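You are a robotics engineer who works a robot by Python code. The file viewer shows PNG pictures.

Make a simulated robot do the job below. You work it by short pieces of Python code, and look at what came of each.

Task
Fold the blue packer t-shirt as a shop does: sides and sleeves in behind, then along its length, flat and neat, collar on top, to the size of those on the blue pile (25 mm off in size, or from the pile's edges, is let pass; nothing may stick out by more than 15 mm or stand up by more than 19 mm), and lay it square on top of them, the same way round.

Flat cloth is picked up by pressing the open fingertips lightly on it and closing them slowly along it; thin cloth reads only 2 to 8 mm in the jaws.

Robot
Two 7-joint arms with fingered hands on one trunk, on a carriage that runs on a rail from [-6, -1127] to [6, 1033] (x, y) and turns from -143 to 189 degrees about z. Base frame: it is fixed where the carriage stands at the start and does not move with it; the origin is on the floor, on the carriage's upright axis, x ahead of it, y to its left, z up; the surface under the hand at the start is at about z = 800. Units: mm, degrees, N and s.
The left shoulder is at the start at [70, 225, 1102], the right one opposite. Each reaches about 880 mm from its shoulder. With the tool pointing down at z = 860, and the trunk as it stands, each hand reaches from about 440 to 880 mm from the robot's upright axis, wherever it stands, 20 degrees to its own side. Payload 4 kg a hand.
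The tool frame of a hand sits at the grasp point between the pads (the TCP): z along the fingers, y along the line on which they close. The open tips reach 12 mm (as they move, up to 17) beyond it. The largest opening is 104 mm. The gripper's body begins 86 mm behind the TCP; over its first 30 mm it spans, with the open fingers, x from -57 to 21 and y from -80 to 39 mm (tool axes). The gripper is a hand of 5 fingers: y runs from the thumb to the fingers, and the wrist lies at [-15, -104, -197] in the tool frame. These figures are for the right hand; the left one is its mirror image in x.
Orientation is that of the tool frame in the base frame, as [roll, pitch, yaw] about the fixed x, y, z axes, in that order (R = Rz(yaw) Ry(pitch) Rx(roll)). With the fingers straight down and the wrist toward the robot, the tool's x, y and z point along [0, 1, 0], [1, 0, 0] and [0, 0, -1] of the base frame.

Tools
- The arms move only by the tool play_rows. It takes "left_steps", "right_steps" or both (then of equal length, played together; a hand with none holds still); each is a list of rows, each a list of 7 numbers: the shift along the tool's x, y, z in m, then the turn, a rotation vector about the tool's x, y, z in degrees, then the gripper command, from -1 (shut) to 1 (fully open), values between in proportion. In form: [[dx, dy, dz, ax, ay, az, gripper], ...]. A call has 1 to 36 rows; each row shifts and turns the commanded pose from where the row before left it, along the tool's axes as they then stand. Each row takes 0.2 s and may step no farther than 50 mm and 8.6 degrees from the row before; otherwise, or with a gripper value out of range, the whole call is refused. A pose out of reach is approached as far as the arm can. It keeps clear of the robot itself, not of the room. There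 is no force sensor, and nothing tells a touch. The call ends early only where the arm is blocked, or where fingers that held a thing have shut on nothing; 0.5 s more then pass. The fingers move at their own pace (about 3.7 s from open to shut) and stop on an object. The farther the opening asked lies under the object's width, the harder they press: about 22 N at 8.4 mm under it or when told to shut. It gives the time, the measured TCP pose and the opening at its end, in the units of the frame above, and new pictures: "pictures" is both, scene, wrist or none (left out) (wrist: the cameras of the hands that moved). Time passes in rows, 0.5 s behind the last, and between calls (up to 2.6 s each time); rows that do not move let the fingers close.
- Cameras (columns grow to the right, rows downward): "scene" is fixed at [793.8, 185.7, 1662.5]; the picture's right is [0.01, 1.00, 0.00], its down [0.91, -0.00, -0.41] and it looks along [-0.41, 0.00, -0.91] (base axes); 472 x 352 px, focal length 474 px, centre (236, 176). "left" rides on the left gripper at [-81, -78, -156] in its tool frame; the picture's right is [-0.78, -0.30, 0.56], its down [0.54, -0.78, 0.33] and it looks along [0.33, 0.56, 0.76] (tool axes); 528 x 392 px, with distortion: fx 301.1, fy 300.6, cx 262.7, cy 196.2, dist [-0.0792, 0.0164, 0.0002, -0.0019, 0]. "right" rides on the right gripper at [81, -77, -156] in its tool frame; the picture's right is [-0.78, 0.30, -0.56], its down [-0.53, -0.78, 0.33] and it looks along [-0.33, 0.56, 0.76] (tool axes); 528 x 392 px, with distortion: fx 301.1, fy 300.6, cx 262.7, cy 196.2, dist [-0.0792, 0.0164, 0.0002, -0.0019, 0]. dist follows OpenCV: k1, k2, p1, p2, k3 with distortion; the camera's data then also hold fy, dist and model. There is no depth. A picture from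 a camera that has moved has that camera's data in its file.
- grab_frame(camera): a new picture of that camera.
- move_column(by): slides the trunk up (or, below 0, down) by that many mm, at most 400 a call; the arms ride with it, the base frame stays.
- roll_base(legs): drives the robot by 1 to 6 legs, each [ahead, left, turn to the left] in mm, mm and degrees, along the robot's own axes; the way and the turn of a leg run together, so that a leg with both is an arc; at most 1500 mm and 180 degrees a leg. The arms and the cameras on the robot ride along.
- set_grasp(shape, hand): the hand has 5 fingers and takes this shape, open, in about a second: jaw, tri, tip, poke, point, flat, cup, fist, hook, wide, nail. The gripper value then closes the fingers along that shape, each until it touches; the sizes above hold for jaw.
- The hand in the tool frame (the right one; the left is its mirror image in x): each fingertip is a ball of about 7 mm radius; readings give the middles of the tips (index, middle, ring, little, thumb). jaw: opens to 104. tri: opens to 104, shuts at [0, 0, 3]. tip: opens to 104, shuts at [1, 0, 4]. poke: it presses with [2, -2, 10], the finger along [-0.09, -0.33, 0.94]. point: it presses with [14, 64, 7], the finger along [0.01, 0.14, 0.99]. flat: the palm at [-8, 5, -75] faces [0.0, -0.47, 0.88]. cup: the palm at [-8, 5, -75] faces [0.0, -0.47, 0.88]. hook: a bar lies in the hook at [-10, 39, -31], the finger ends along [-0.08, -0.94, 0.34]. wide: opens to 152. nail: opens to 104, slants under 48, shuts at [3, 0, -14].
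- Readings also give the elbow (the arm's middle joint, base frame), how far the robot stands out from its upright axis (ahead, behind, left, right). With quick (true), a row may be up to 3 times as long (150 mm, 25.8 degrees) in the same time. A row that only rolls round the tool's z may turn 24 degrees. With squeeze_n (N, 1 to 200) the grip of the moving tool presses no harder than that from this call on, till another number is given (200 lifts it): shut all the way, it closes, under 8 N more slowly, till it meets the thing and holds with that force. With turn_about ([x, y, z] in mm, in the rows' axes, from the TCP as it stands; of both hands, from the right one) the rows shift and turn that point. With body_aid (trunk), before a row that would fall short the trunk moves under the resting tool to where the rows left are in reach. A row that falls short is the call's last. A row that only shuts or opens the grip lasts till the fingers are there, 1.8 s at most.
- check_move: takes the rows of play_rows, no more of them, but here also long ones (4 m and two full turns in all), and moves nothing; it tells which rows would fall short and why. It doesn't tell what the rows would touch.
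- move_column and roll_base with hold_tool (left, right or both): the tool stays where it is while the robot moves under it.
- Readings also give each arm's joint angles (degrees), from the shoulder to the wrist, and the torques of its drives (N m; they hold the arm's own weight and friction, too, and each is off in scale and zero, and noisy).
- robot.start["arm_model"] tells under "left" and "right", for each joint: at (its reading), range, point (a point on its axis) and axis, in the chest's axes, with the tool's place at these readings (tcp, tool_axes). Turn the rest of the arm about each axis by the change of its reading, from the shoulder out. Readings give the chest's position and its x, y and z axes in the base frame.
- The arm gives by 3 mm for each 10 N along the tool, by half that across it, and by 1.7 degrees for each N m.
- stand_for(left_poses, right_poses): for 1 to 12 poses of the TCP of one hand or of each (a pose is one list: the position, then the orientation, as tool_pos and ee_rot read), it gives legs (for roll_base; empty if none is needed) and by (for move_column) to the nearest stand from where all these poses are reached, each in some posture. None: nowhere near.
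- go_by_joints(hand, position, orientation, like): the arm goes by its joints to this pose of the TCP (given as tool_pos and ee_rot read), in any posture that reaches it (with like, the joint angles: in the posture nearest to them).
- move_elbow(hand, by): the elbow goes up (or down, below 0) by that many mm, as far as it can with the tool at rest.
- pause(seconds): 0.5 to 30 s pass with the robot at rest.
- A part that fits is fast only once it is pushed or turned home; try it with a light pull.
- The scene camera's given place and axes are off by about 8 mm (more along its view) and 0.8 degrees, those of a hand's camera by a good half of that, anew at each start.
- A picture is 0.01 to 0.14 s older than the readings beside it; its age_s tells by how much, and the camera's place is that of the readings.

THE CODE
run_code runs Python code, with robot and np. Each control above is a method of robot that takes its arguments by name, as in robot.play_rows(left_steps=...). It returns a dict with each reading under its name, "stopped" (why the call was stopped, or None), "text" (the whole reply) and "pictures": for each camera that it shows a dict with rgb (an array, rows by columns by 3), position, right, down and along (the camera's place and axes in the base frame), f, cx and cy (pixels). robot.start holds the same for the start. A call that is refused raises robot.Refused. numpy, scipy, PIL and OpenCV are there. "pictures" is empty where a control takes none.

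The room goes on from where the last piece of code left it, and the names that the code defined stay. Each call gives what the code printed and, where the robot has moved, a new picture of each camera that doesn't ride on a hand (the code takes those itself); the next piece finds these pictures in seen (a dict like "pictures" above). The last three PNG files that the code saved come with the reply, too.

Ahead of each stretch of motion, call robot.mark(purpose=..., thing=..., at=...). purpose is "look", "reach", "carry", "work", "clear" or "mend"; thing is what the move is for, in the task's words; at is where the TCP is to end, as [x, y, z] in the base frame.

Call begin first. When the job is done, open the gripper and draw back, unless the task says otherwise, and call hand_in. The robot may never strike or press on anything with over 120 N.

Request:
begin()

```text
The code runs in /workdir/runs/start0.
time_s: 0.0
left_tool_pos: [426.4, 457.3, 1078.6]
left_ee_rot: [179.9, 0.3, 90.2]
left_gripper_width: 103.5
left_shape: jaw
left_fingertips: [[-5.8, 57.3, 3.3], [10.5, 59.0, 4.1], [27.5, 59.8, 0.0], [42.3, 56.5, -19.9], [-0.2, -59.0, 2.0]]
left_joint angles: [19.9, 79.0, 22.7, 114.0, 82.5, -98.9, 19.9]
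left_joint torques: [6.34, 18.24, 4.08, -0.59, -0.09, 0.73, -0.13]
left_elbow: [107.0, 560.0, 1054.0]
right_tool_pos: [607.5, -46.9, 1095.4]
right_ee_rot: [-180.0, 0.0, 89.9]
right_gripper_width: 103.7
right_shape: jaw
right_fingertips: [[6.1, 58.9, 2.7], [-11.4, 58.5, 3.5], [-28.4, 59.0, -0.3], [-43.5, 57.0, -19.3], [0.4, -59.3, 1.7]]
right_joint angles: [99.8, 21.4, -70.3, 88.6, -115.7, 97.7, -118.9]
right_joint torques: [17.97, -0.2, 6.09, 0.81, -0.59, -0.48, 0.02]
right_elbow: [388.0, -331.0, 1163.0]
trunk travel left (down, up): [-597.0, 343.0]
robot x, y, heading: [0.7, 2.0, 0.0]
stands out: [680.0, 230.0, 1250.0, 1350.0]
chest position: [-0.0, 0.0, 1101.6]
chest axes: [[1.0, 0.0, 0.0], [0.0, 1.0, 0.0], [0.0, 0.0, 1.0]]
at 0 s; pictures: scene
```

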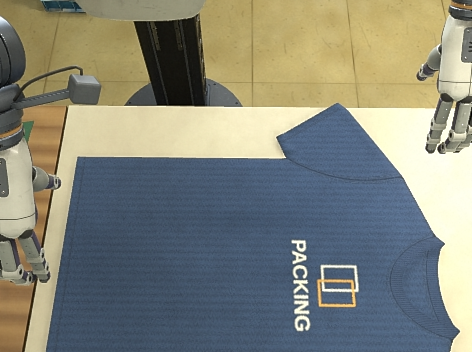

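```python
from PIL import Image
import json
def save(p,name,s=2):
    im=Image.fromarray(p['rgb']); im=im.resize((im.width*s,im.height*s),Image.LANCZOS); im.save(name)
P={}
for c in ['scene','left','right']:
    r=robot.grab_frame(camera=c)
    p=r['pictures'][c]; P[c]=p
    print(c,{k:v for k,v in p.items() if k!='rgb'})
    save(p,c+'0.png')
print(robot.start.keys())
print(robot.start['arm_model'])
print(robot.start['text'])
```

```text
scene {'position': array([ 793.8,  185.7, 1662.5]), 'right': array([0.0051, 1.    , 0.    ]), 'down': array([ 0.9139, -0.0046, -0.406 ]), 'along': array([-0.406 ,  0.0021, -0.9139]), 'f': 474.1, 'cx': 236.0, 'cy': 176.0, 'age_s': 0.114}
left {'position': array([ 349.5,  376.3, 1235. ]), 'right': array([-0.2935, -0.7796, -0.5533]), 'down': array([-0.7776,  0.5313, -0.3361]), 'along': array([ 0.556 ,  0.3316, -0.7622]), 'f': 301.1, 'cx': 262.7, 'cy': 196.2, 'fy': 300.6, 'dist': array([-0.0792,  0.0164,  0.0002, -0.0019,  0.    ]), 'model': 'radial', 'age_s': 0.092}
right {'position': array([ 529.8,   35.8, 1251.3]), 'right': array([ 0.2942, -0.777 ,  0.5565]), 'down': array([-0.7787, -0.5324, -0.3318]), 'along': array([ 0.5542, -0.3358, -0.7616]), 'f': 301.1, 'cx': 262.7, 'cy': 196.2, 'fy': 300.6, 'dist': array([-0.0792,  0.0164,  0.0002, -0.0019,  0.    ]), 'model': 'radial', 'age_s': 0.119}
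dict_keys(['stopped', 'text', 'time_s', 'left_tool_pos', 'left_ee_rot', 'left_gripper_width', 'left_shape', 'left_fingertips', 'left_joint angles', 'left_joint torques', 'left_elbow', 'right_tool_pos', 'right_ee_rot', 'right_gripper_width', 'right_shape', 'right_fingertips', 'right_joint angles', 'right_joint torques', 'right_elbow', 'trunk travel left (down, up)', 'robot x, y, heading', 'stands out', 'chest position', 'chest axes', 'pictures', 'arm_model'])
{'left': {'at': [19.91, 78.97, 22.73, 113.96, 82.49, -98.94, 19.89], 'range': [[-66.0, 170.0], [-23.0, 147.0], [-147.0, 147.0], [2.0, 144.0], [-164.0, 164.0], [-115.0, 115.0], [-172.0, 172.0]], 'point': [[70.0, 155.0, 0.0], [70.0, 225.0, 0.0], [76.6, 325.1, -18.4], [106.9, 560.2, -47.8], [180.4, 544.8, 24.6], [321.4, 472.8, 173.9], [354.6, 472.7, 130.1]], 'axis': [[0.0, -1.0, 0.0], [0.9402, 0.0, 0.3406], [-0.0652, -0.9815, 0.1799], [0.6716, -0.1765, -0.7196], [-0.648, 0.331, -0.686], [-0.2684, -0.9421, -0.201], [-0.6035, 0.0018, 0.7974]], 'slides': [False, False, False, False, False, False, False], 'tcp': [426.3, 457.3, -23.1], 'tool_axes': [[-0.003, 1.0, -0.0045], [1.0, 0.0031, 0.0021], [0.0021, -0.0045, -1.0]]}, 'right': {'at': [99.8, 21.39, -70.28, 88.56, -115.68, 97.66, -118.87], 'range': [[-66.0, 170.0], [-23.0, 147.0], [-147.0, 147.0], [2.0, 144.0], [-164.0, 164.0], [-115.0, 115.0], [-172.0, 172.0]], 'point': [[70.0, -155.0, 0.0], [70.0, -225.0, 0.0], [163.6, -262.2, 16.2], [387.6, -331.5, 61.7], [436.9, -250.4, 105.1], [503.0, -61.8, 191.0], [536.1, -61.8, 147.1]], 'axis': [[0.0, -1.0, 0.0], [0.1702, 0.0, -0.9854], [0.9175, -0.3648, 0.1585], [-0.2815, -0.3141, 0.9067], [0.3039, 0.8671, 0.3948], [-0.6983, 0.4846, -0.5269], [0.6018, -0.0011, -0.7986]], 'slides': [False, False, False, False, False, False, False],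 'tcp': [607.5, -46.9, -6.2], 'tool_axes': [[0.0023, 1.0, 0.0003], [1.0, -0.0023, 0.0], [0.0, 0.0003, -1.0]]}}
time_s: 0.0
left_tool_pos: [426.4, 457.3, 1078.6]
left_ee_rot: [179.9, 0.3, 90.2]
left_gripper_width: 103.5
left_shape: jaw
left_fingertips: [[-5.8, 57.3, 3.3], [10.5, 59.0, 4.1], [27.5, 59.8, 0.0], [42.3, 56.5, -19.9], [-0.2, -59.0, 2.0]]
left_joint angles: [19.9, 79.0, 22.7, 114.0, 82.5, -98.9, 19.9]
left_joint torques: [6.34, 18.24, 4.08, -0.59, -0.09, 0.73, -0.13]
left_elbow: [107.0, 560.0, 1054.0]
right_tool_pos: [607.5, -46.9, 1095.4]
right_ee_rot: [-180.0, 0.0, 89.9]
right_gripper_width: 103.7
right_shape: jaw
right_fingertips: [[6.1, 58.9, 2.7], [-11.4, 58.5, 3.5], [-28.4, 59.0, -0.3], [-43.5, 57.0, -19.3], [0.4, -59.3, 1.7]]
right_joint angles: [99.8, 21.4, -70.3, 88.6, -115.7, 97.7, -118.9]
right_joint torques: [17.97, -0.2, 6.09, 0.81, -0.59, -0.48, 0.02]
right_elbow: [388.0, -331.0, 1163.0]
trunk travel left (down, up): [-597.0, 343.0]
robot x, y, heading: [0.7, 2.0, 0.0]
stands out: [680.0, 230.0, 1250.0, 1350.0]
chest position: [-0.0, 0.0, 1101.6]
chest axes: [[1.0, 0.0, 0.0], [0.0, 1.0, 0.0], [0.0, 0.0, 1.0]]
at 0 s; pictures: scene0.png, left0.png, right0.png
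```

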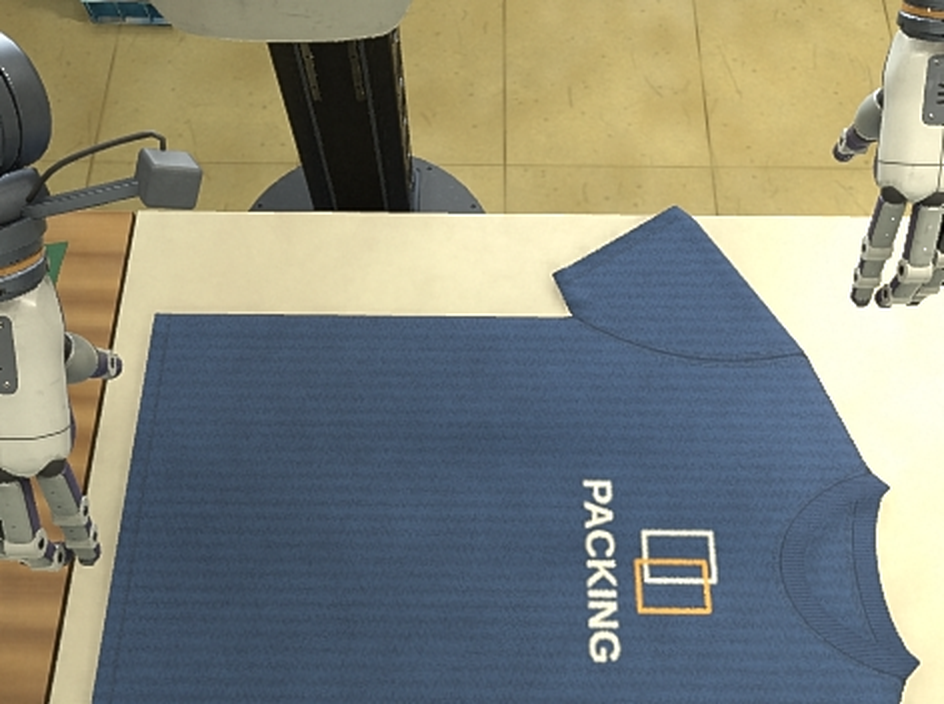

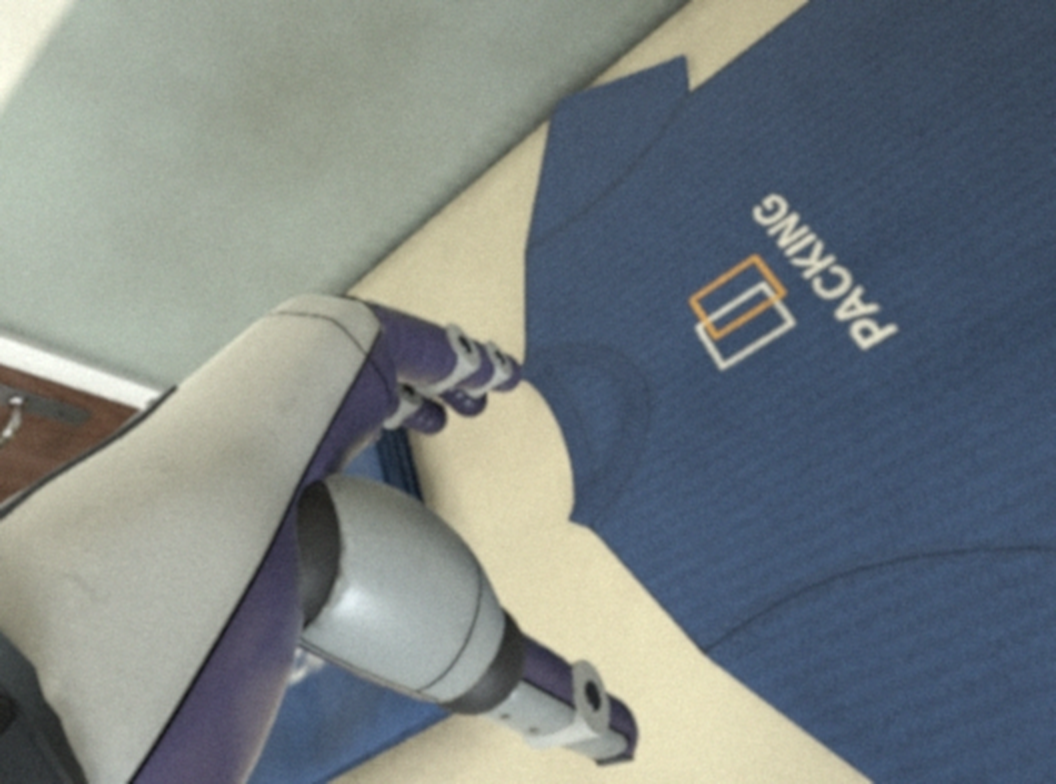

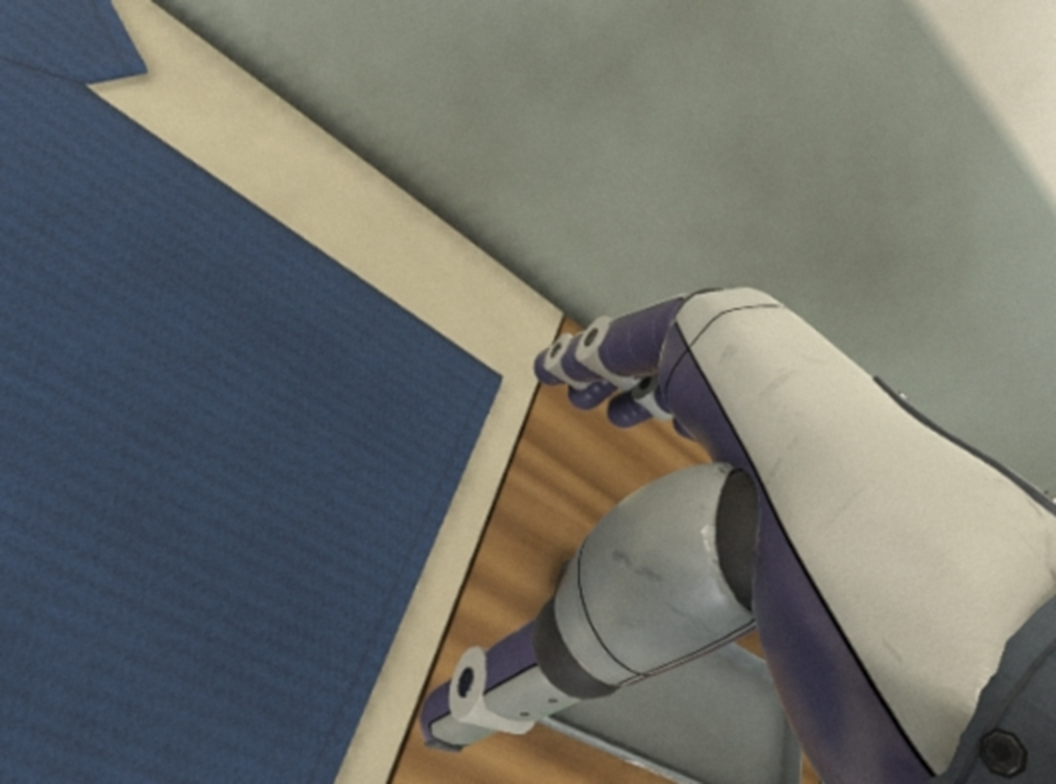

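```python
import cv2
def proj(p,X):
    X=np.asarray(X,float); d=X-p['position']
    x=d@p['right']; y=d@p['down']; z=d@p['along']
    a=x/z; b=y/z
    if 'dist' in p and p.get('dist') is not None:
        k1,k2,p1,p2,k3=p['dist']; r2=a*a+b*b
        rad=1+k1*r2+k2*r2**2+k3*r2**3
        a2=a*rad+2*p1*a*b+p2*(r2+2*a*a); b2=b*rad+p1*(r2+2*b*b)+2*p2*a*b
        bad=(r2>2.2)|(z<=0)
        a=np.where(bad,1e3,a2); b=np.where(bad,1e3,b2)
    return np.stack([p['cx']+p['f']*a,p['cy']+p.get('fy',p['f'])*b],-1)
def ray(p,u,v):
    if 'dist' in p and p.get('dist') is not None:
        K=np.array([[p['f'],0,p['cx']],[0,p['fy'],p['cy']],[0,0,1]])
        a,b=cv2.undistortPointsIter(np.array([[[u,v]]],float),K,np.array(p['dist'],float),None,None,(3,50,1e-9))[0,0]
    else:
        a=(u-p['cx'])/p['f']; b=(v-p['cy'])/p['f']
    d=p['along']+a*p['right']+b*p['down']; return d/np.linalg.norm(d)
def hit(p,u,v,z=800):
    d=ray(p,u,v); return p['position']+d*(z-p['position'][2])/d[2]
def ortho(p,z=800,xr=(250,1150),yr=(-400,1000),s=1.0,grid=100,name=None):
    # picture: right = +y, down = +x (as the scene camera)
    ys=np.arange(yr[0],yr[1],1/s); xs=np.arange(xr[0],xr[1],1/s)
    Y,X=np.meshgrid(ys,xs); uv=proj(p,np.stack([X,Y,np.full_like(X,z)],-1)).astype(np.float32)
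    im=cv2.remap(p['rgb'],uv[...,0],uv[...,1],cv2.INTER_CUBIC).copy()
    if grid:
        ov=im.copy()
        for x in range(int(np.ceil(xr[0]/grid))*grid,int(xr[1]),grid):
            cv2.line(ov,(0,int((x-xr[0])*s)),(im.shape[1],int((x-xr[0])*s)),(255,0,0),1)
        for y in range(int(np.ceil(yr[0]/grid))*grid,int(yr[1]),grid):
            cv2.line(ov,(int((y-yr[0])*s),0),(int((y-yr[0])*s),im.shape[0]),(255,0,0),1)
        im=cv2.addWeighted(ov,0.35,im,0.65,0)
        for x in range(int(np.ceil(xr[0]/grid))*grid,int(xr[1]),grid):
            cv2.putText(im,str(x),(2,int((x-xr[0])*s)-2),0,0.4,(255,255,0),1)
        for y in range(int(np.ceil(yr[0]/grid))*grid,int(yr[1]),grid):
            cv2.putText(im,str(y),(int((y-yr[0])*s)+2,12),0,0.4,(255,255,0),1)
    if name: Image.fromarray(im).save(name)
    return im
for c in P: ortho(P[c],name='o_'+c+'.png',xr=(200,1250),yr=(-500,1100),s=0.9)
```

```text
at 0 s; pictures: o_scene.png, o_left.png, o_right.png
```

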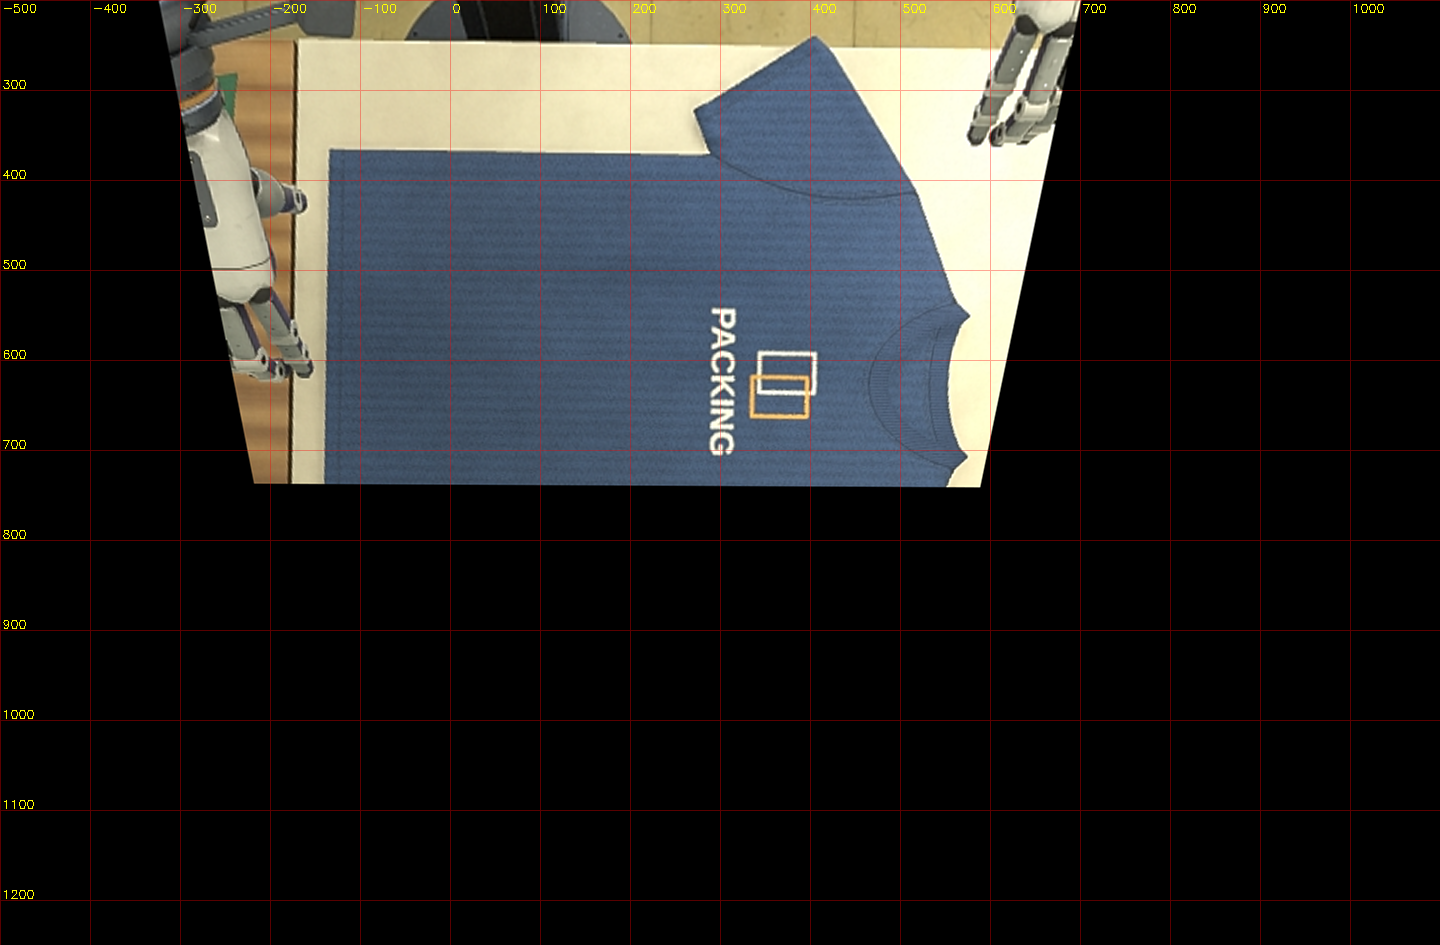

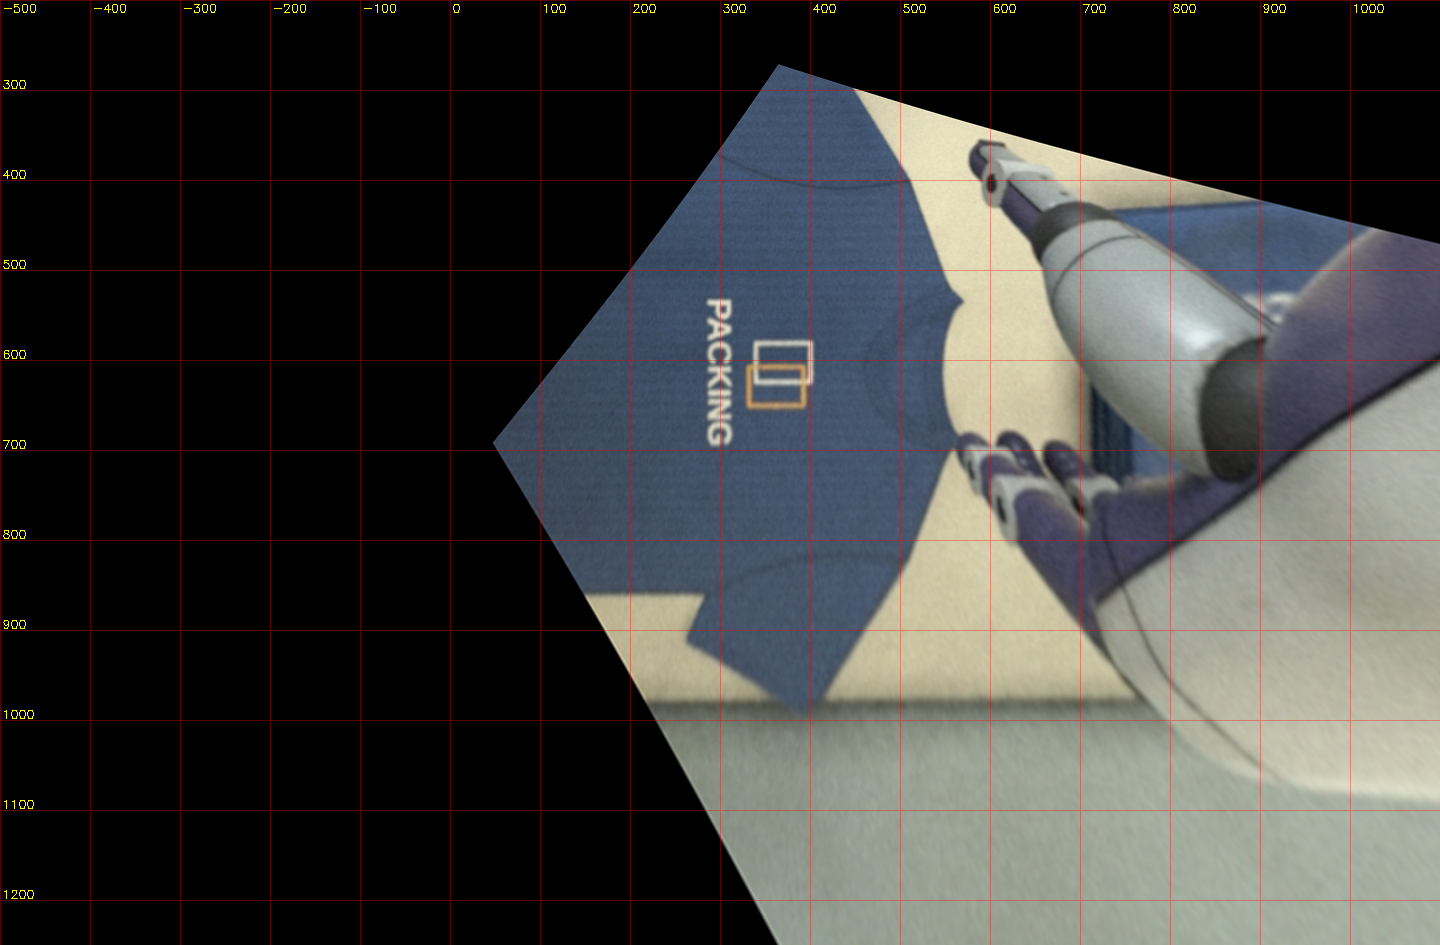

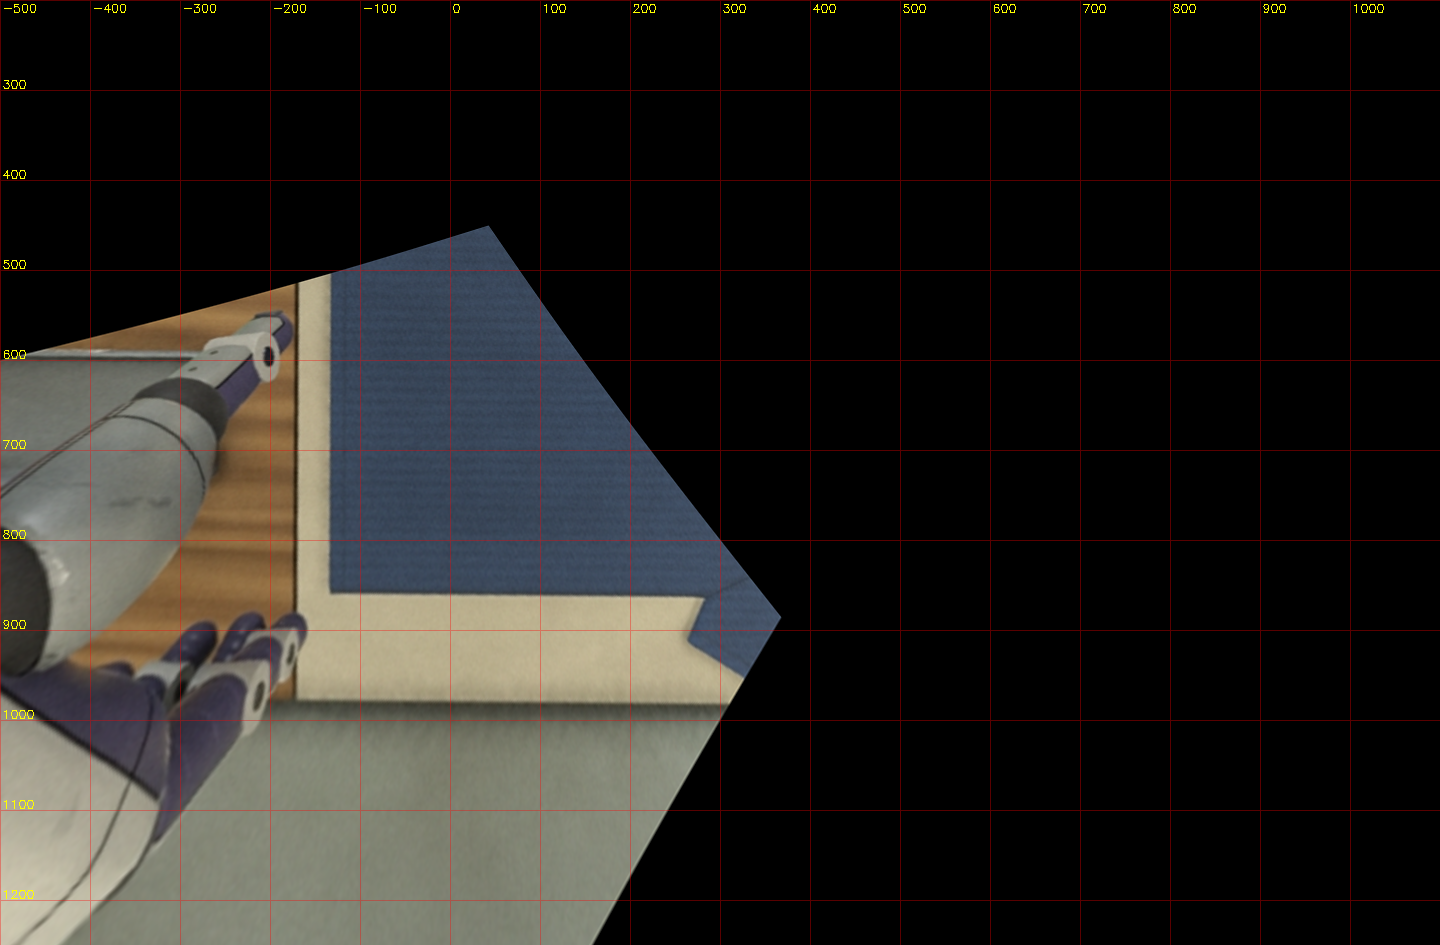

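```python
from scipy.spatial.transform import Rotation as Rot
def RM(e): return Rot.from_euler('xyz',e,degrees=True).as_matrix()
def EU(R): return Rot.from_matrix(R).as_euler('xyz',degrees=True)
R0=np.array([[0,1,0],[1,0,0],[0,0,-1.]])
def Rz(a): return Rot.from_euler('z',a,degrees=True).as_matrix()
def Ry(a): return Rot.from_euler('y',a,degrees=True).as_matrix()
def Rx(a): return Rot.from_euler('x',a,degrees=True).as_matrix()
S=robot.start
CAM={}
for h in ['left','right']:
    R=RM(S[h+'_ee_rot']); t=np.array(S[h+'_tool_pos']); p=P[h]
    CAM[h]=dict(pos=R.T@(p['position']-t),right=R.T@p['right'],down=R.T@p['down'],along=R.T@p['along'])
    print(CAM[h])
def vcam(h,t,R):
    p=dict(P[h]); c=CAM[h]
    p.update(position=np.array(t)+R@c['pos'],right=R@c['right'],down=R@c['down'],along=R@c['along']); return p
box=np.array([[x,y,z] for z in (800,870) for x,y in [(420,700),(780,700),(780,1090),(420,1090)]],float)
ims=[]
for t,yaw in [((426,657,1078),0),((426,657,1150),60),((450,700,1200),50),((480,720,1200),70)]:
    p=vcam('left',t,Rz(yaw)@R0); uv=proj(p,box); im=P['left']['rgb'].copy()
    for k in (0,4): cv2.polylines(im,[uv[k:k+4].astype(np.int32)],True,(255,0,0),2)
    ims.append(im)
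Image.fromarray(np.vstack([np.hstack(ims[:2]),np.hstack(ims[2:])])).save('v.png')
im=Image.fromarray(P['scene']['rgb']).crop((360,215,472,352)).resize((112*7,137*7),Image.BICUBIC); im.save('collar.png')
```

```text
{'pos': array([ -81.54887353,  -76.90992885, -156.10962197]), 'right': array([-0.77566301, -0.29719186,  0.55685113]), 'down': array([ 0.53576358, -0.77632121,  0.3319449 ]), 'along': array([0.33364351, 0.55582601, 0.76143474])}
{'pos': array([  82.56426203,  -77.84422031, -155.9       ]), 'right': array([-0.77648534,  0.29555567, -0.5565    ]), 'down': array([-0.53375828, -0.7777696 ,  0.3318    ]), 'along': array([-0.33483223,  0.55478524,  0.7616    ])}
at 0 s; pictures: v.png, collar.png
```

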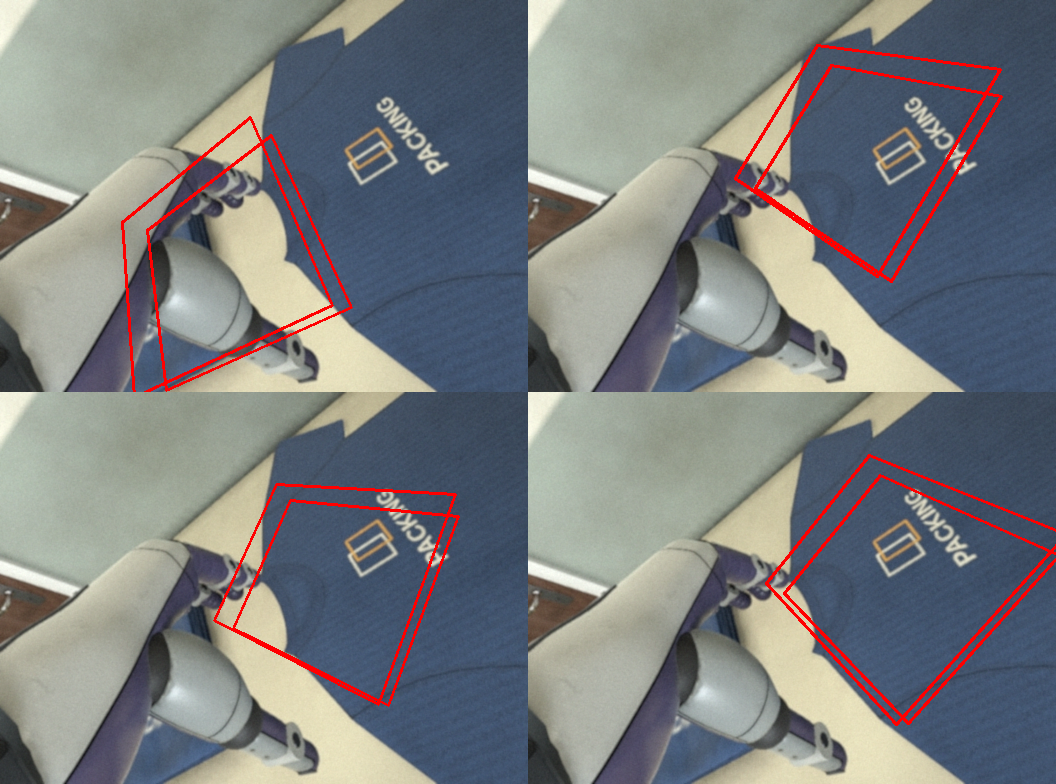

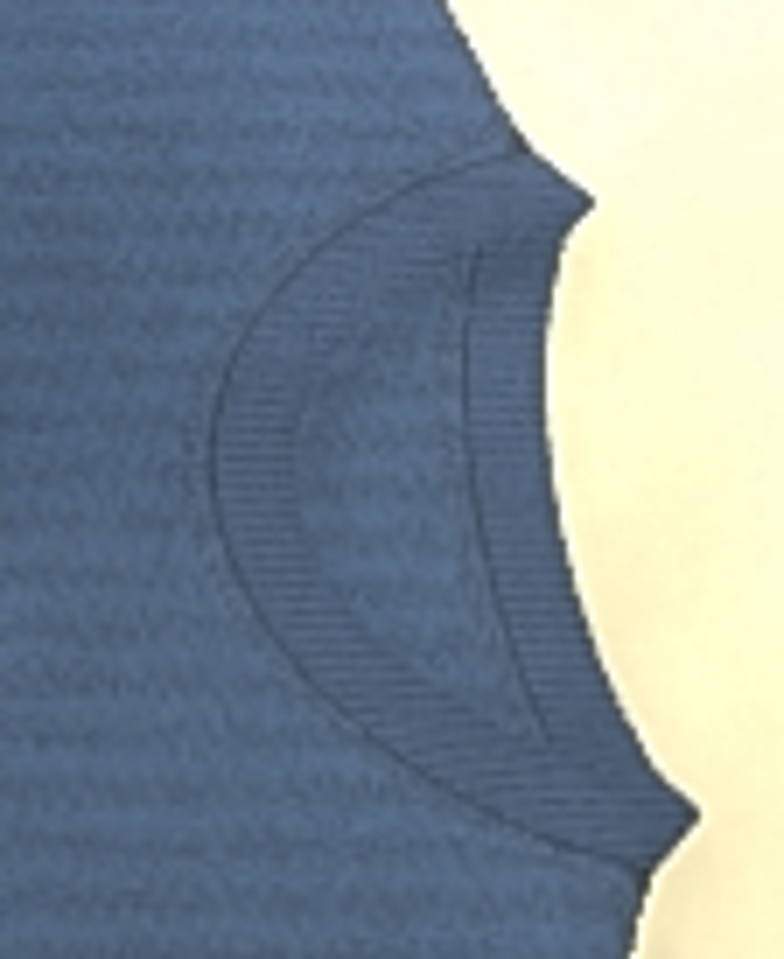

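```python
from scipy.spatial.transform import Slerp
ST={'r':robot.start}
CMD={h:[np.array(S[h+'_tool_pos'],float),RM(S[h+'_ee_rot']),1.0] for h in ['left','right']}
def sync(r,hands=('left','right')):
    ST['r']=r
    for h in hands:
        CMD[h][0]=np.array(r[h+'_tool_pos'],float); CMD[h][1]=RM(r[h+'_ee_rot'])
def rows_from(h,poses):
    t,R,g=CMD[h]; rows=[]
    for (t2,R2,g2) in poses:
        d=R.T@(np.array(t2,float)-t)/1000; a=Rot.from_matrix(R.T@R2).as_rotvec(degrees=True)
        rows.append([float(v) for v in (*d,*a,g2)]); t,R=np.array(t2,float),R2
    return rows
def seg(a,b,n,ease=True):
    sl=Slerp([0,1],Rot.from_matrix([a[1],b[1]])); out=[]
    for i in range(1,n+1):
        s=i/n
        if ease: s=0.5*s+0.5*(3*s*s-2*s**3)
        out.append((np.array(a[0],float)*(1-s)+np.array(b[0],float)*s,sl(s).as_matrix(),a[2]*(1-s)+b[2]*s))
    return out
def show(r):
    print('t',r['time_s'],'stopped',r['stopped'])
    for h in ['left','right']:
        print(h,r[h+'_tool_pos'],r[h+'_ee_rot'],'w',r[h+'_gripper_width'],'cmd',np.round(CMD[h][0],1),'q',r[h+'_joint angles'],'tau',r[h+'_joint torques'],'elb',r[h+'_elbow'])
    print('base',r['robot x, y, heading'],r['chest position'])
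def play(left=None,right=None,check=False,**kw):
    a={}
    if left is not None: a['left_steps']=rows_from('left',left)
    if right is not None: a['right_steps']=rows_from('right',right)
    if check:
        r=robot.check_move(**a); print(r['text']); return r
    r=robot.play_rows(**a,**kw); ST['r']=r
    if left is not None: CMD['left']=[np.array(left[-1][0],float),left[-1][1],left[-1][2]]
    if right is not None: CMD['right']=[np.array(right[-1][0],float),right[-1][1],right[-1][2]]
    show(r); return r
LOG=[]
def grab(c):
    p=robot.grab_frame(camera=c)['pictures'][c]; LOG.append((c,p)); return p
for c in P: LOG.append((c,P[c]))
robot.mark(purpose='reach',thing='blue packer t-shirt',at=[426,652,1078])
r=robot.roll_base(legs=[[0,195,0]]); sync(r); show(r)
pl1=grab('left'); pr1=grab('right'); ps1=grab('scene')
path=seg(CMD['left'],((440,670,1150),Rz(65)@R0,1),10)
play(left=path,check=True)
save(pl1,'l.png'); save(pr1,'r.png')
```

```text
t 2.0 stopped None
left [428.2, 653.9, 1078.1] [179.9, 0.3, 90.1] w 103.5 cmd [ 428.2  653.9 1078.1] q [19.9, 79.0, 22.7, 114.0, 82.5, -98.9, 19.9] tau [6.06, 17.98, 4.2, -0.84, -0.05, 0.73, -0.14] elb [109.0, 756.0, 1054.0]
right [608.4, 149.4, 1095.4] [-180.0, 0.0, 89.8] w 103.7 cmd [ 608.4  149.4 1095.4] q [99.8, 21.4, -70.3, 88.6, -115.7, 97.7, -118.9] tau [18.29, 0.08, 6.66, -0.13, -0.7, -0.3, -0.01] elb [388.0, -136.0, 1163.0]
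base [2.4, 198.7, 0.1] [1.0, 197.4, 1101.6]
every row is in reach
left fingertips at the last pose, as now bent (base frame): [[470.0, 719.0, 1147.0], [455.0, 727.0, 1146.0], [440.0, 735.0, 1150.0], [425.0, 739.0, 1169.0], [415.0, 616.0, 1148.0]]
at 2 s; pictures: scene, l.png, r.png
```

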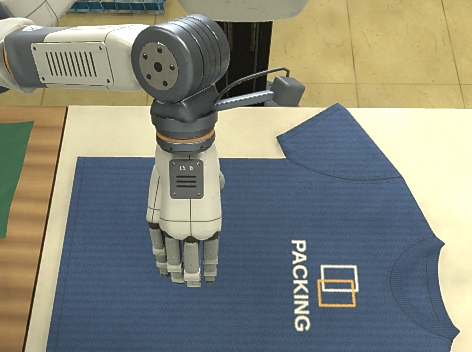

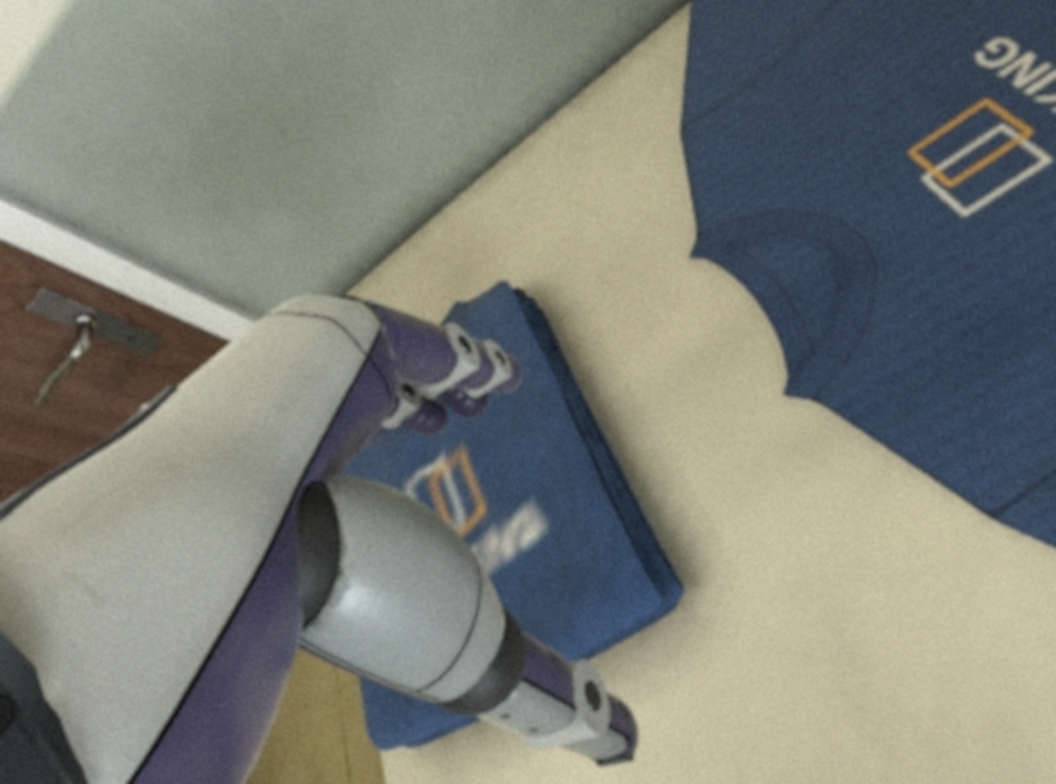

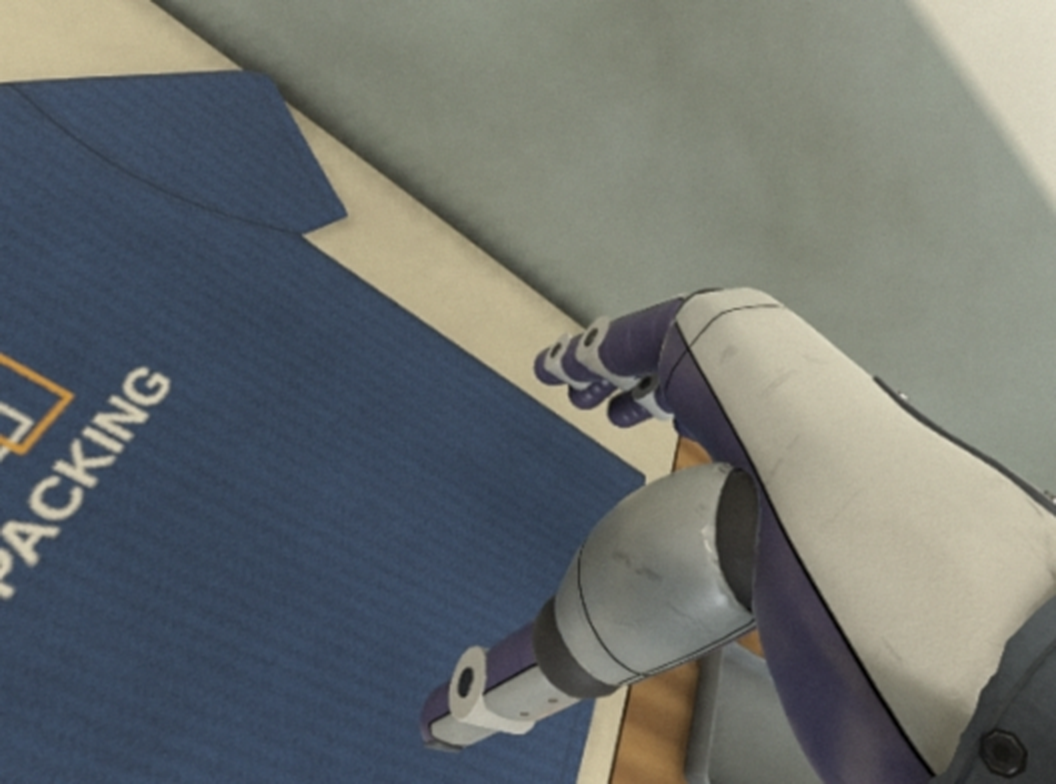

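```python
robot.mark(purpose='look',thing='blue pile',at=[440,670,1130])
path=seg(CMD['left'],((440,670,1130),Rz(55)@R0,1),9)
r=play(left=path)
pl2=grab('left'); save(pl2,'l.png')
ortho(pl2,z=840,xr=(350,900),yr=(600,1100),s=2,grid=50,name='o1.png')
ortho(pl1,z=840,xr=(350,900),yr=(600,1100),s=2,grid=50,name='o2.png');
```

```text
t 4.1 stopped None
left [440.8, 668.6, 1130.4] [-179.9, -0.1, 144.9] w 103.5 cmd [ 440.  670. 1130.] q [3.3, 117.5, 18.9, 110.2, 87.3, -92.7, 78.1] tau [5.81, 17.12, 4.43, -2.92, -0.45, 0.12, -0.12] elb [82.0, 720.0, 1265.0]
right [608.4, 148.3, 1095.4] [180.0, 0.0, 89.7] w 103.7 cmd [ 608.4  149.4 1095.4] q [99.8, 21.4, -70.3, 88.6, -115.7, 97.7, -118.9] tau [18.3, 0.45, 6.12, 0.25, -0.63, -0.42, 0.01] elb [388.0, -136.0, 1163.0]
base [2.4, 199.0, 0.1] [1.0, 196.5, 1101.6]
at 4 s; pictures: scene, l.png, o1.png, o2.png
```

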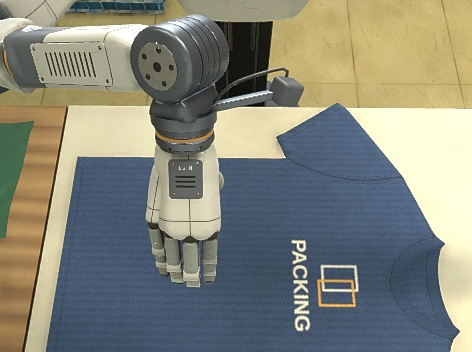

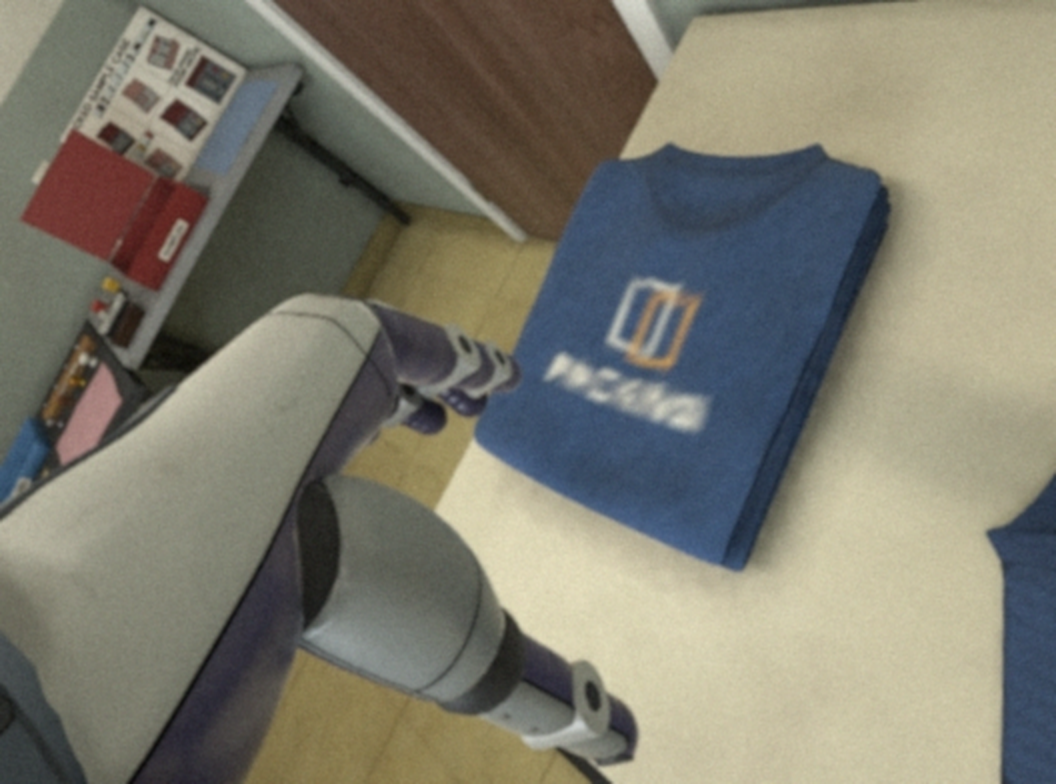

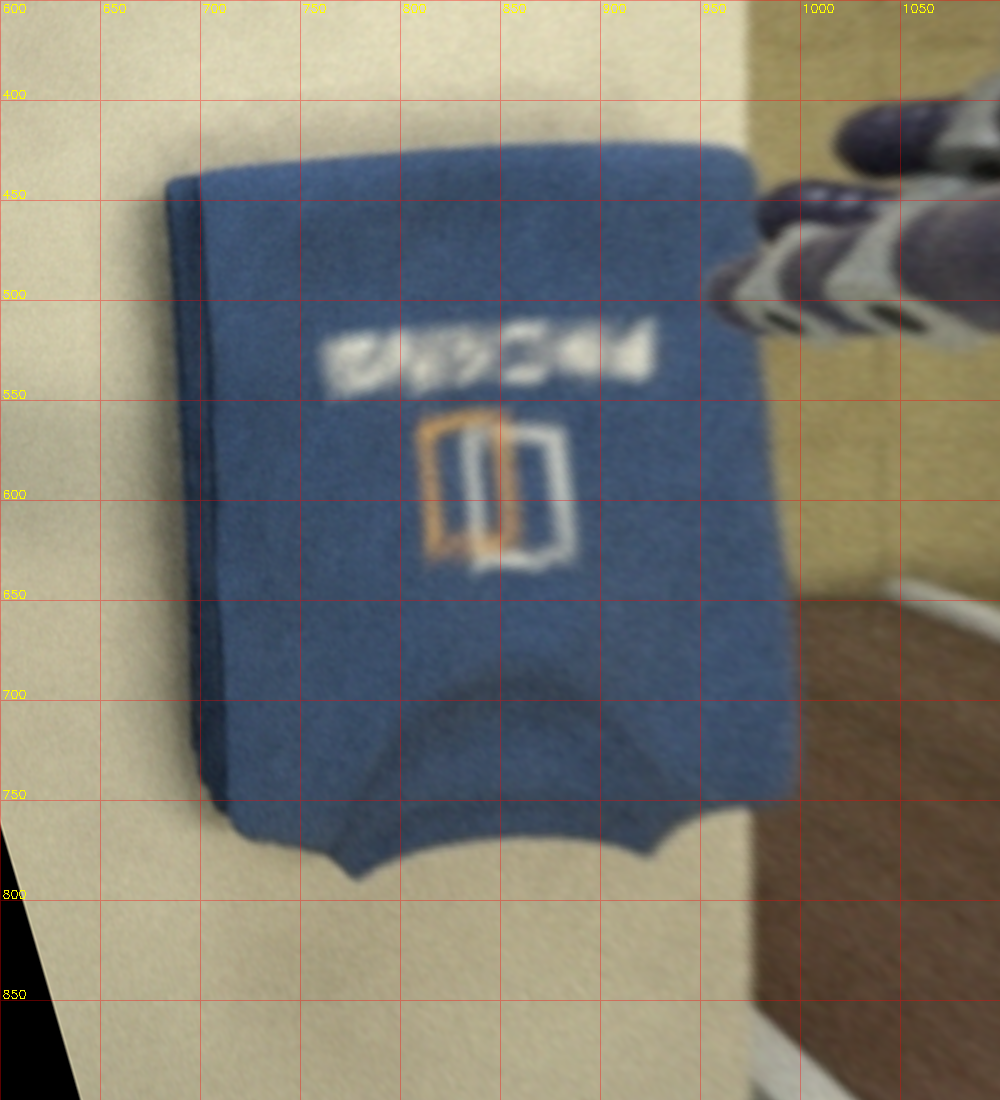

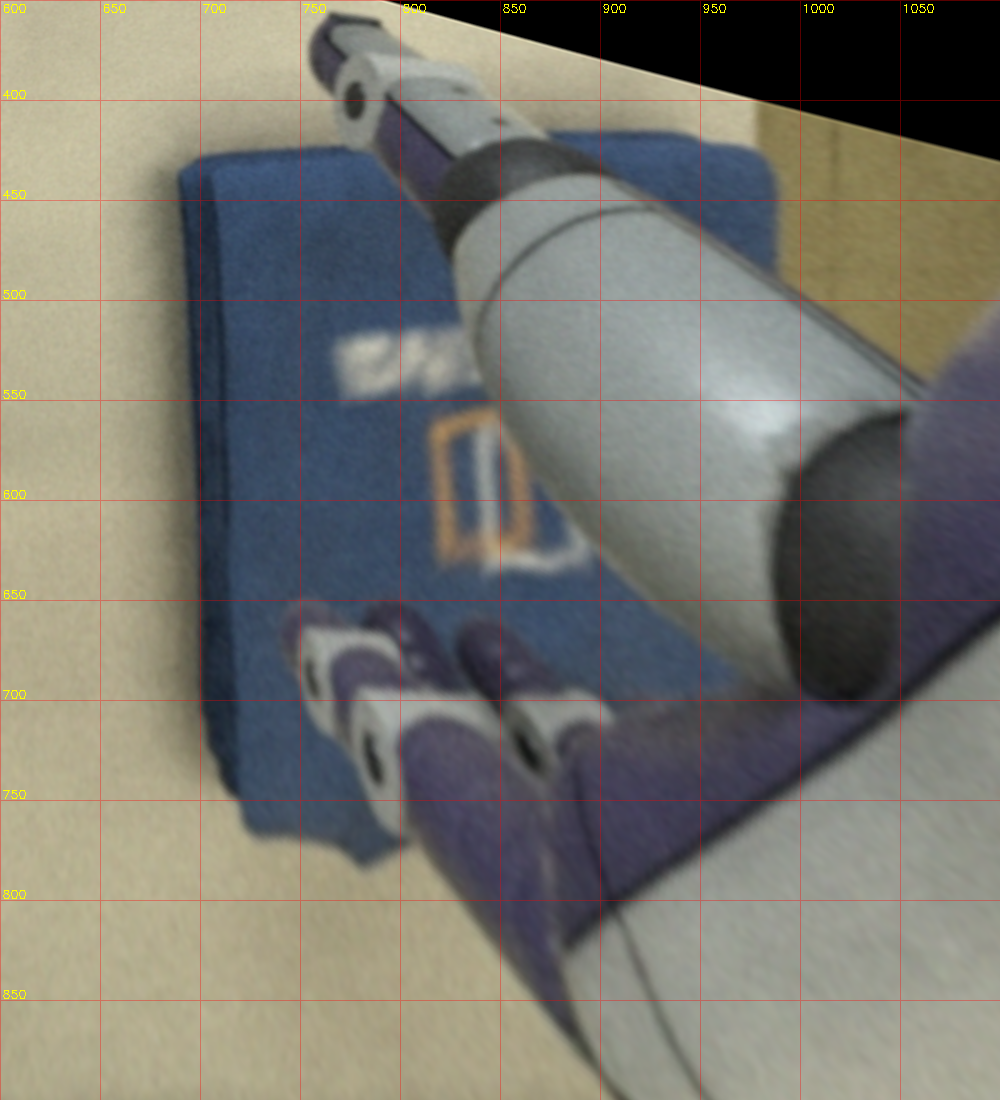

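```python
from scipy.optimize import least_squares
def patch(p,c,z,half,s=2):
    im=ortho(p,z=z,xr=(c[0]-half,c[0]+half),yr=(c[1]-half,c[1]+half),s=s,grid=0).astype(np.float32)
    return cv2.GaussianBlur(im[...,0],(0,0),2.0)
def match(pa,pb,c,z=800,half=22,srch=22,s=2):
    A=patch(pa,c,z,half,s); B=patch(pb,c,z,half+srch,s)
    m=cv2.matchTemplate(B,A,cv2.TM_CCOEFF_NORMED); i,j=np.unravel_index(m.argmax(),m.shape)
    def sub(a,b,c_): return 0.5*(a-c_)/(a-2*b+c_)
    di=sub(*m[i-1:i+2,j]) if 0<i<m.shape[0]-1 else 0; dj=sub(*m[i,j-1:j+2]) if 0<j<m.shape[1]-1 else 0
    return np.array([c[0]+(i+di)/s-srch,c[1]+(j+dj)/s-srch]),m.max()
V={'s':('scene',P['scene']),'l0':('left',P['left']),'l1':('left',pl1),'l2':('left',pl2),'r0':('right',P['right']),'r1':('right',pr1)}
F=[('logo',(626,370),'s',['l0','l1'],800,45),('P',(552,303),'s',['l0','r1'],800,22),('G',(696,301),'s',['l0','l1','r1'],800,20),
('ctn',(549,568),'s',['l0','l1','l2'],800,20),('ctf',(708,566),'s',['l1'],800,18),
('apf',(862,281),'l0',['r0','r1'],800,20),('scf',(910,265),'l0',['r0','r1'],800,20),('hf',(858,-133),'r0',['r1'],800,14),
('plogo',(596,845),'l2',['l1'],840,30),('pG',(533,775),'l2',['l1'],840,22),('pc',(765,735),'l2',['l1'],840,20)]
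OBS=[]
for n,c,a,bs,z,half in F:
    OBS.append((n,a,proj(V[a][1],[*c,z])))
    for b in bs:
        c2,sc=match(V[a][1],V[b][1],c,z,half); print(n,a,b,np.round(c2-c,1),round(float(sc),3))
        if sc>0.8: OBS.append((n,b,proj(V[b][1],[*c2,z])))
def corr(p,d):
    q=dict(p); B=np.stack([p['right'],p['down'],p['along']],1)
    B2=B@Rot.from_rotvec(np.radians(d[3:])).as_matrix()
    q.update(position=p['position']+B@d[:3],right=B2[:,0],down=B2[:,1],along=B2[:,2]); return q
names=[f[0] for f in F]; ci={'scene':0,'left':1,'right':2}
def res(x):
    D=x[:18].reshape(3,6); zt=x[18]; zp=x[19]; pts=x[20:].reshape(-1,2); r=[]
    for n,v,uv in OBS:
        k=names.index(n); z=zt if F[k][4]==800 else zp
        r+=list((proj(corr(V[v][1],D[ci[V[v][0]]]),[*pts[k],z])-uv)/0.5)
    r+=list(D[0]/[5,5,8,.5,.5,.5])+list(D[1]/[3,3,3,.3,.3,.3])+list(D[2]/[3,3,3,.3,.3,.3])
    return np.array(r)
x0=np.r_[np.zeros(18),800,840,np.array([f[1] for f in F],float).ravel()]
so=least_squares(res,x0,loss='soft_l1'); x=so.x
sd=np.sqrt(np.diag(np.linalg.inv(so.jac.T@so.jac)))
print(np.round(x[:18].reshape(3,6),2),x[18:20],sd[18:20]); print(np.round(x[20:].reshape(-1,2),1)); print(np.round(res(x)[:-18],1))
DC={c:x[:18].reshape(3,6)[i] for c,i in ci.items()}
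```

```text
logo s l0 [-11.7  -3.9] 0.96
logo s l1 [-10.1  -5.9] 0.936
P s l0 [-10.   -4.8] 0.98
P s r1 [11. -3.] 0.653
G s l0 [-10.9  -2.4] 0.96
G s l1 [-9.2 -4.4] 0.968
G s r1 [-11.2   0.7] 0.991
ctn s l0 [-16.1  -6.8] 0.992
ctn s l1 [-14.5  -7. ] 0.994
ctn s l2 [ -9.7 -13.6] 0.99
ctf s l1 [-16.9  -4.7] 0.988
apf l0 r0 [ 2.7 -0.1] 0.987
apf l0 r1 [ 1.6 -0.1] 0.991
scf l0 r0 [0.4 0.7] 0.992
scf l0 r1 [-0.1  0.8] 0.993
hf r0 r1 [-0.6  0.7] 0.934
plogo l2 l1 [0.8 6.4] 0.898
pG l2 l1 [0.5 6.9] 0.998
pc l2 l1 [-3.   5.2] 0.984
[[ 0.17 -0.38  7.28  0.15 -0.22 -0.75]
 [ 0.28 -2.97  2.45  0.44 -0.55  0.27]
 [ 2.91 -2.23  0.32  0.36  0.2  -0.03]] [803.80028319 858.61031907] [2.95289843 4.81583401]
[[ 620.2  367.3]
 [ 547.7  300.3]
 [ 690.2  300.1]
 [ 540.9  562.4]
 [ 698.1  562.3]
 [ 869.5  280.4]
 [ 916.1  265.2]
 [ 864.7 -133.9]
 [ 595.2  841.5]
 [ 533.9  774.2]
 [ 755.8  734.2]]
[-0.1  0.3  0.2  0.2 -0.1  0.1  0.2  0.1  0.1 -0.   0.   0.1  0.1  0.5
 -0.1  0.3  0.4  0.  -0.  -0.1 -0.3  0.1  0.2 -0.3 -0.1  0.  -0.1 -0.4
 -0.4 -0.4  0.2 -1.1 -0.4  0.  -0.1 -0.2  0.1  0.4  0.2 -0.  -0.  -0.
 -0.1 -0.1  0.1  0.1  0.2 -0.4  0.1  0.4 -0.2 -0.2  0.3  0.  -0.2  0.4
 -0.3 -0.8]
at 4 s; pictures: none, as the robot has not moved
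```

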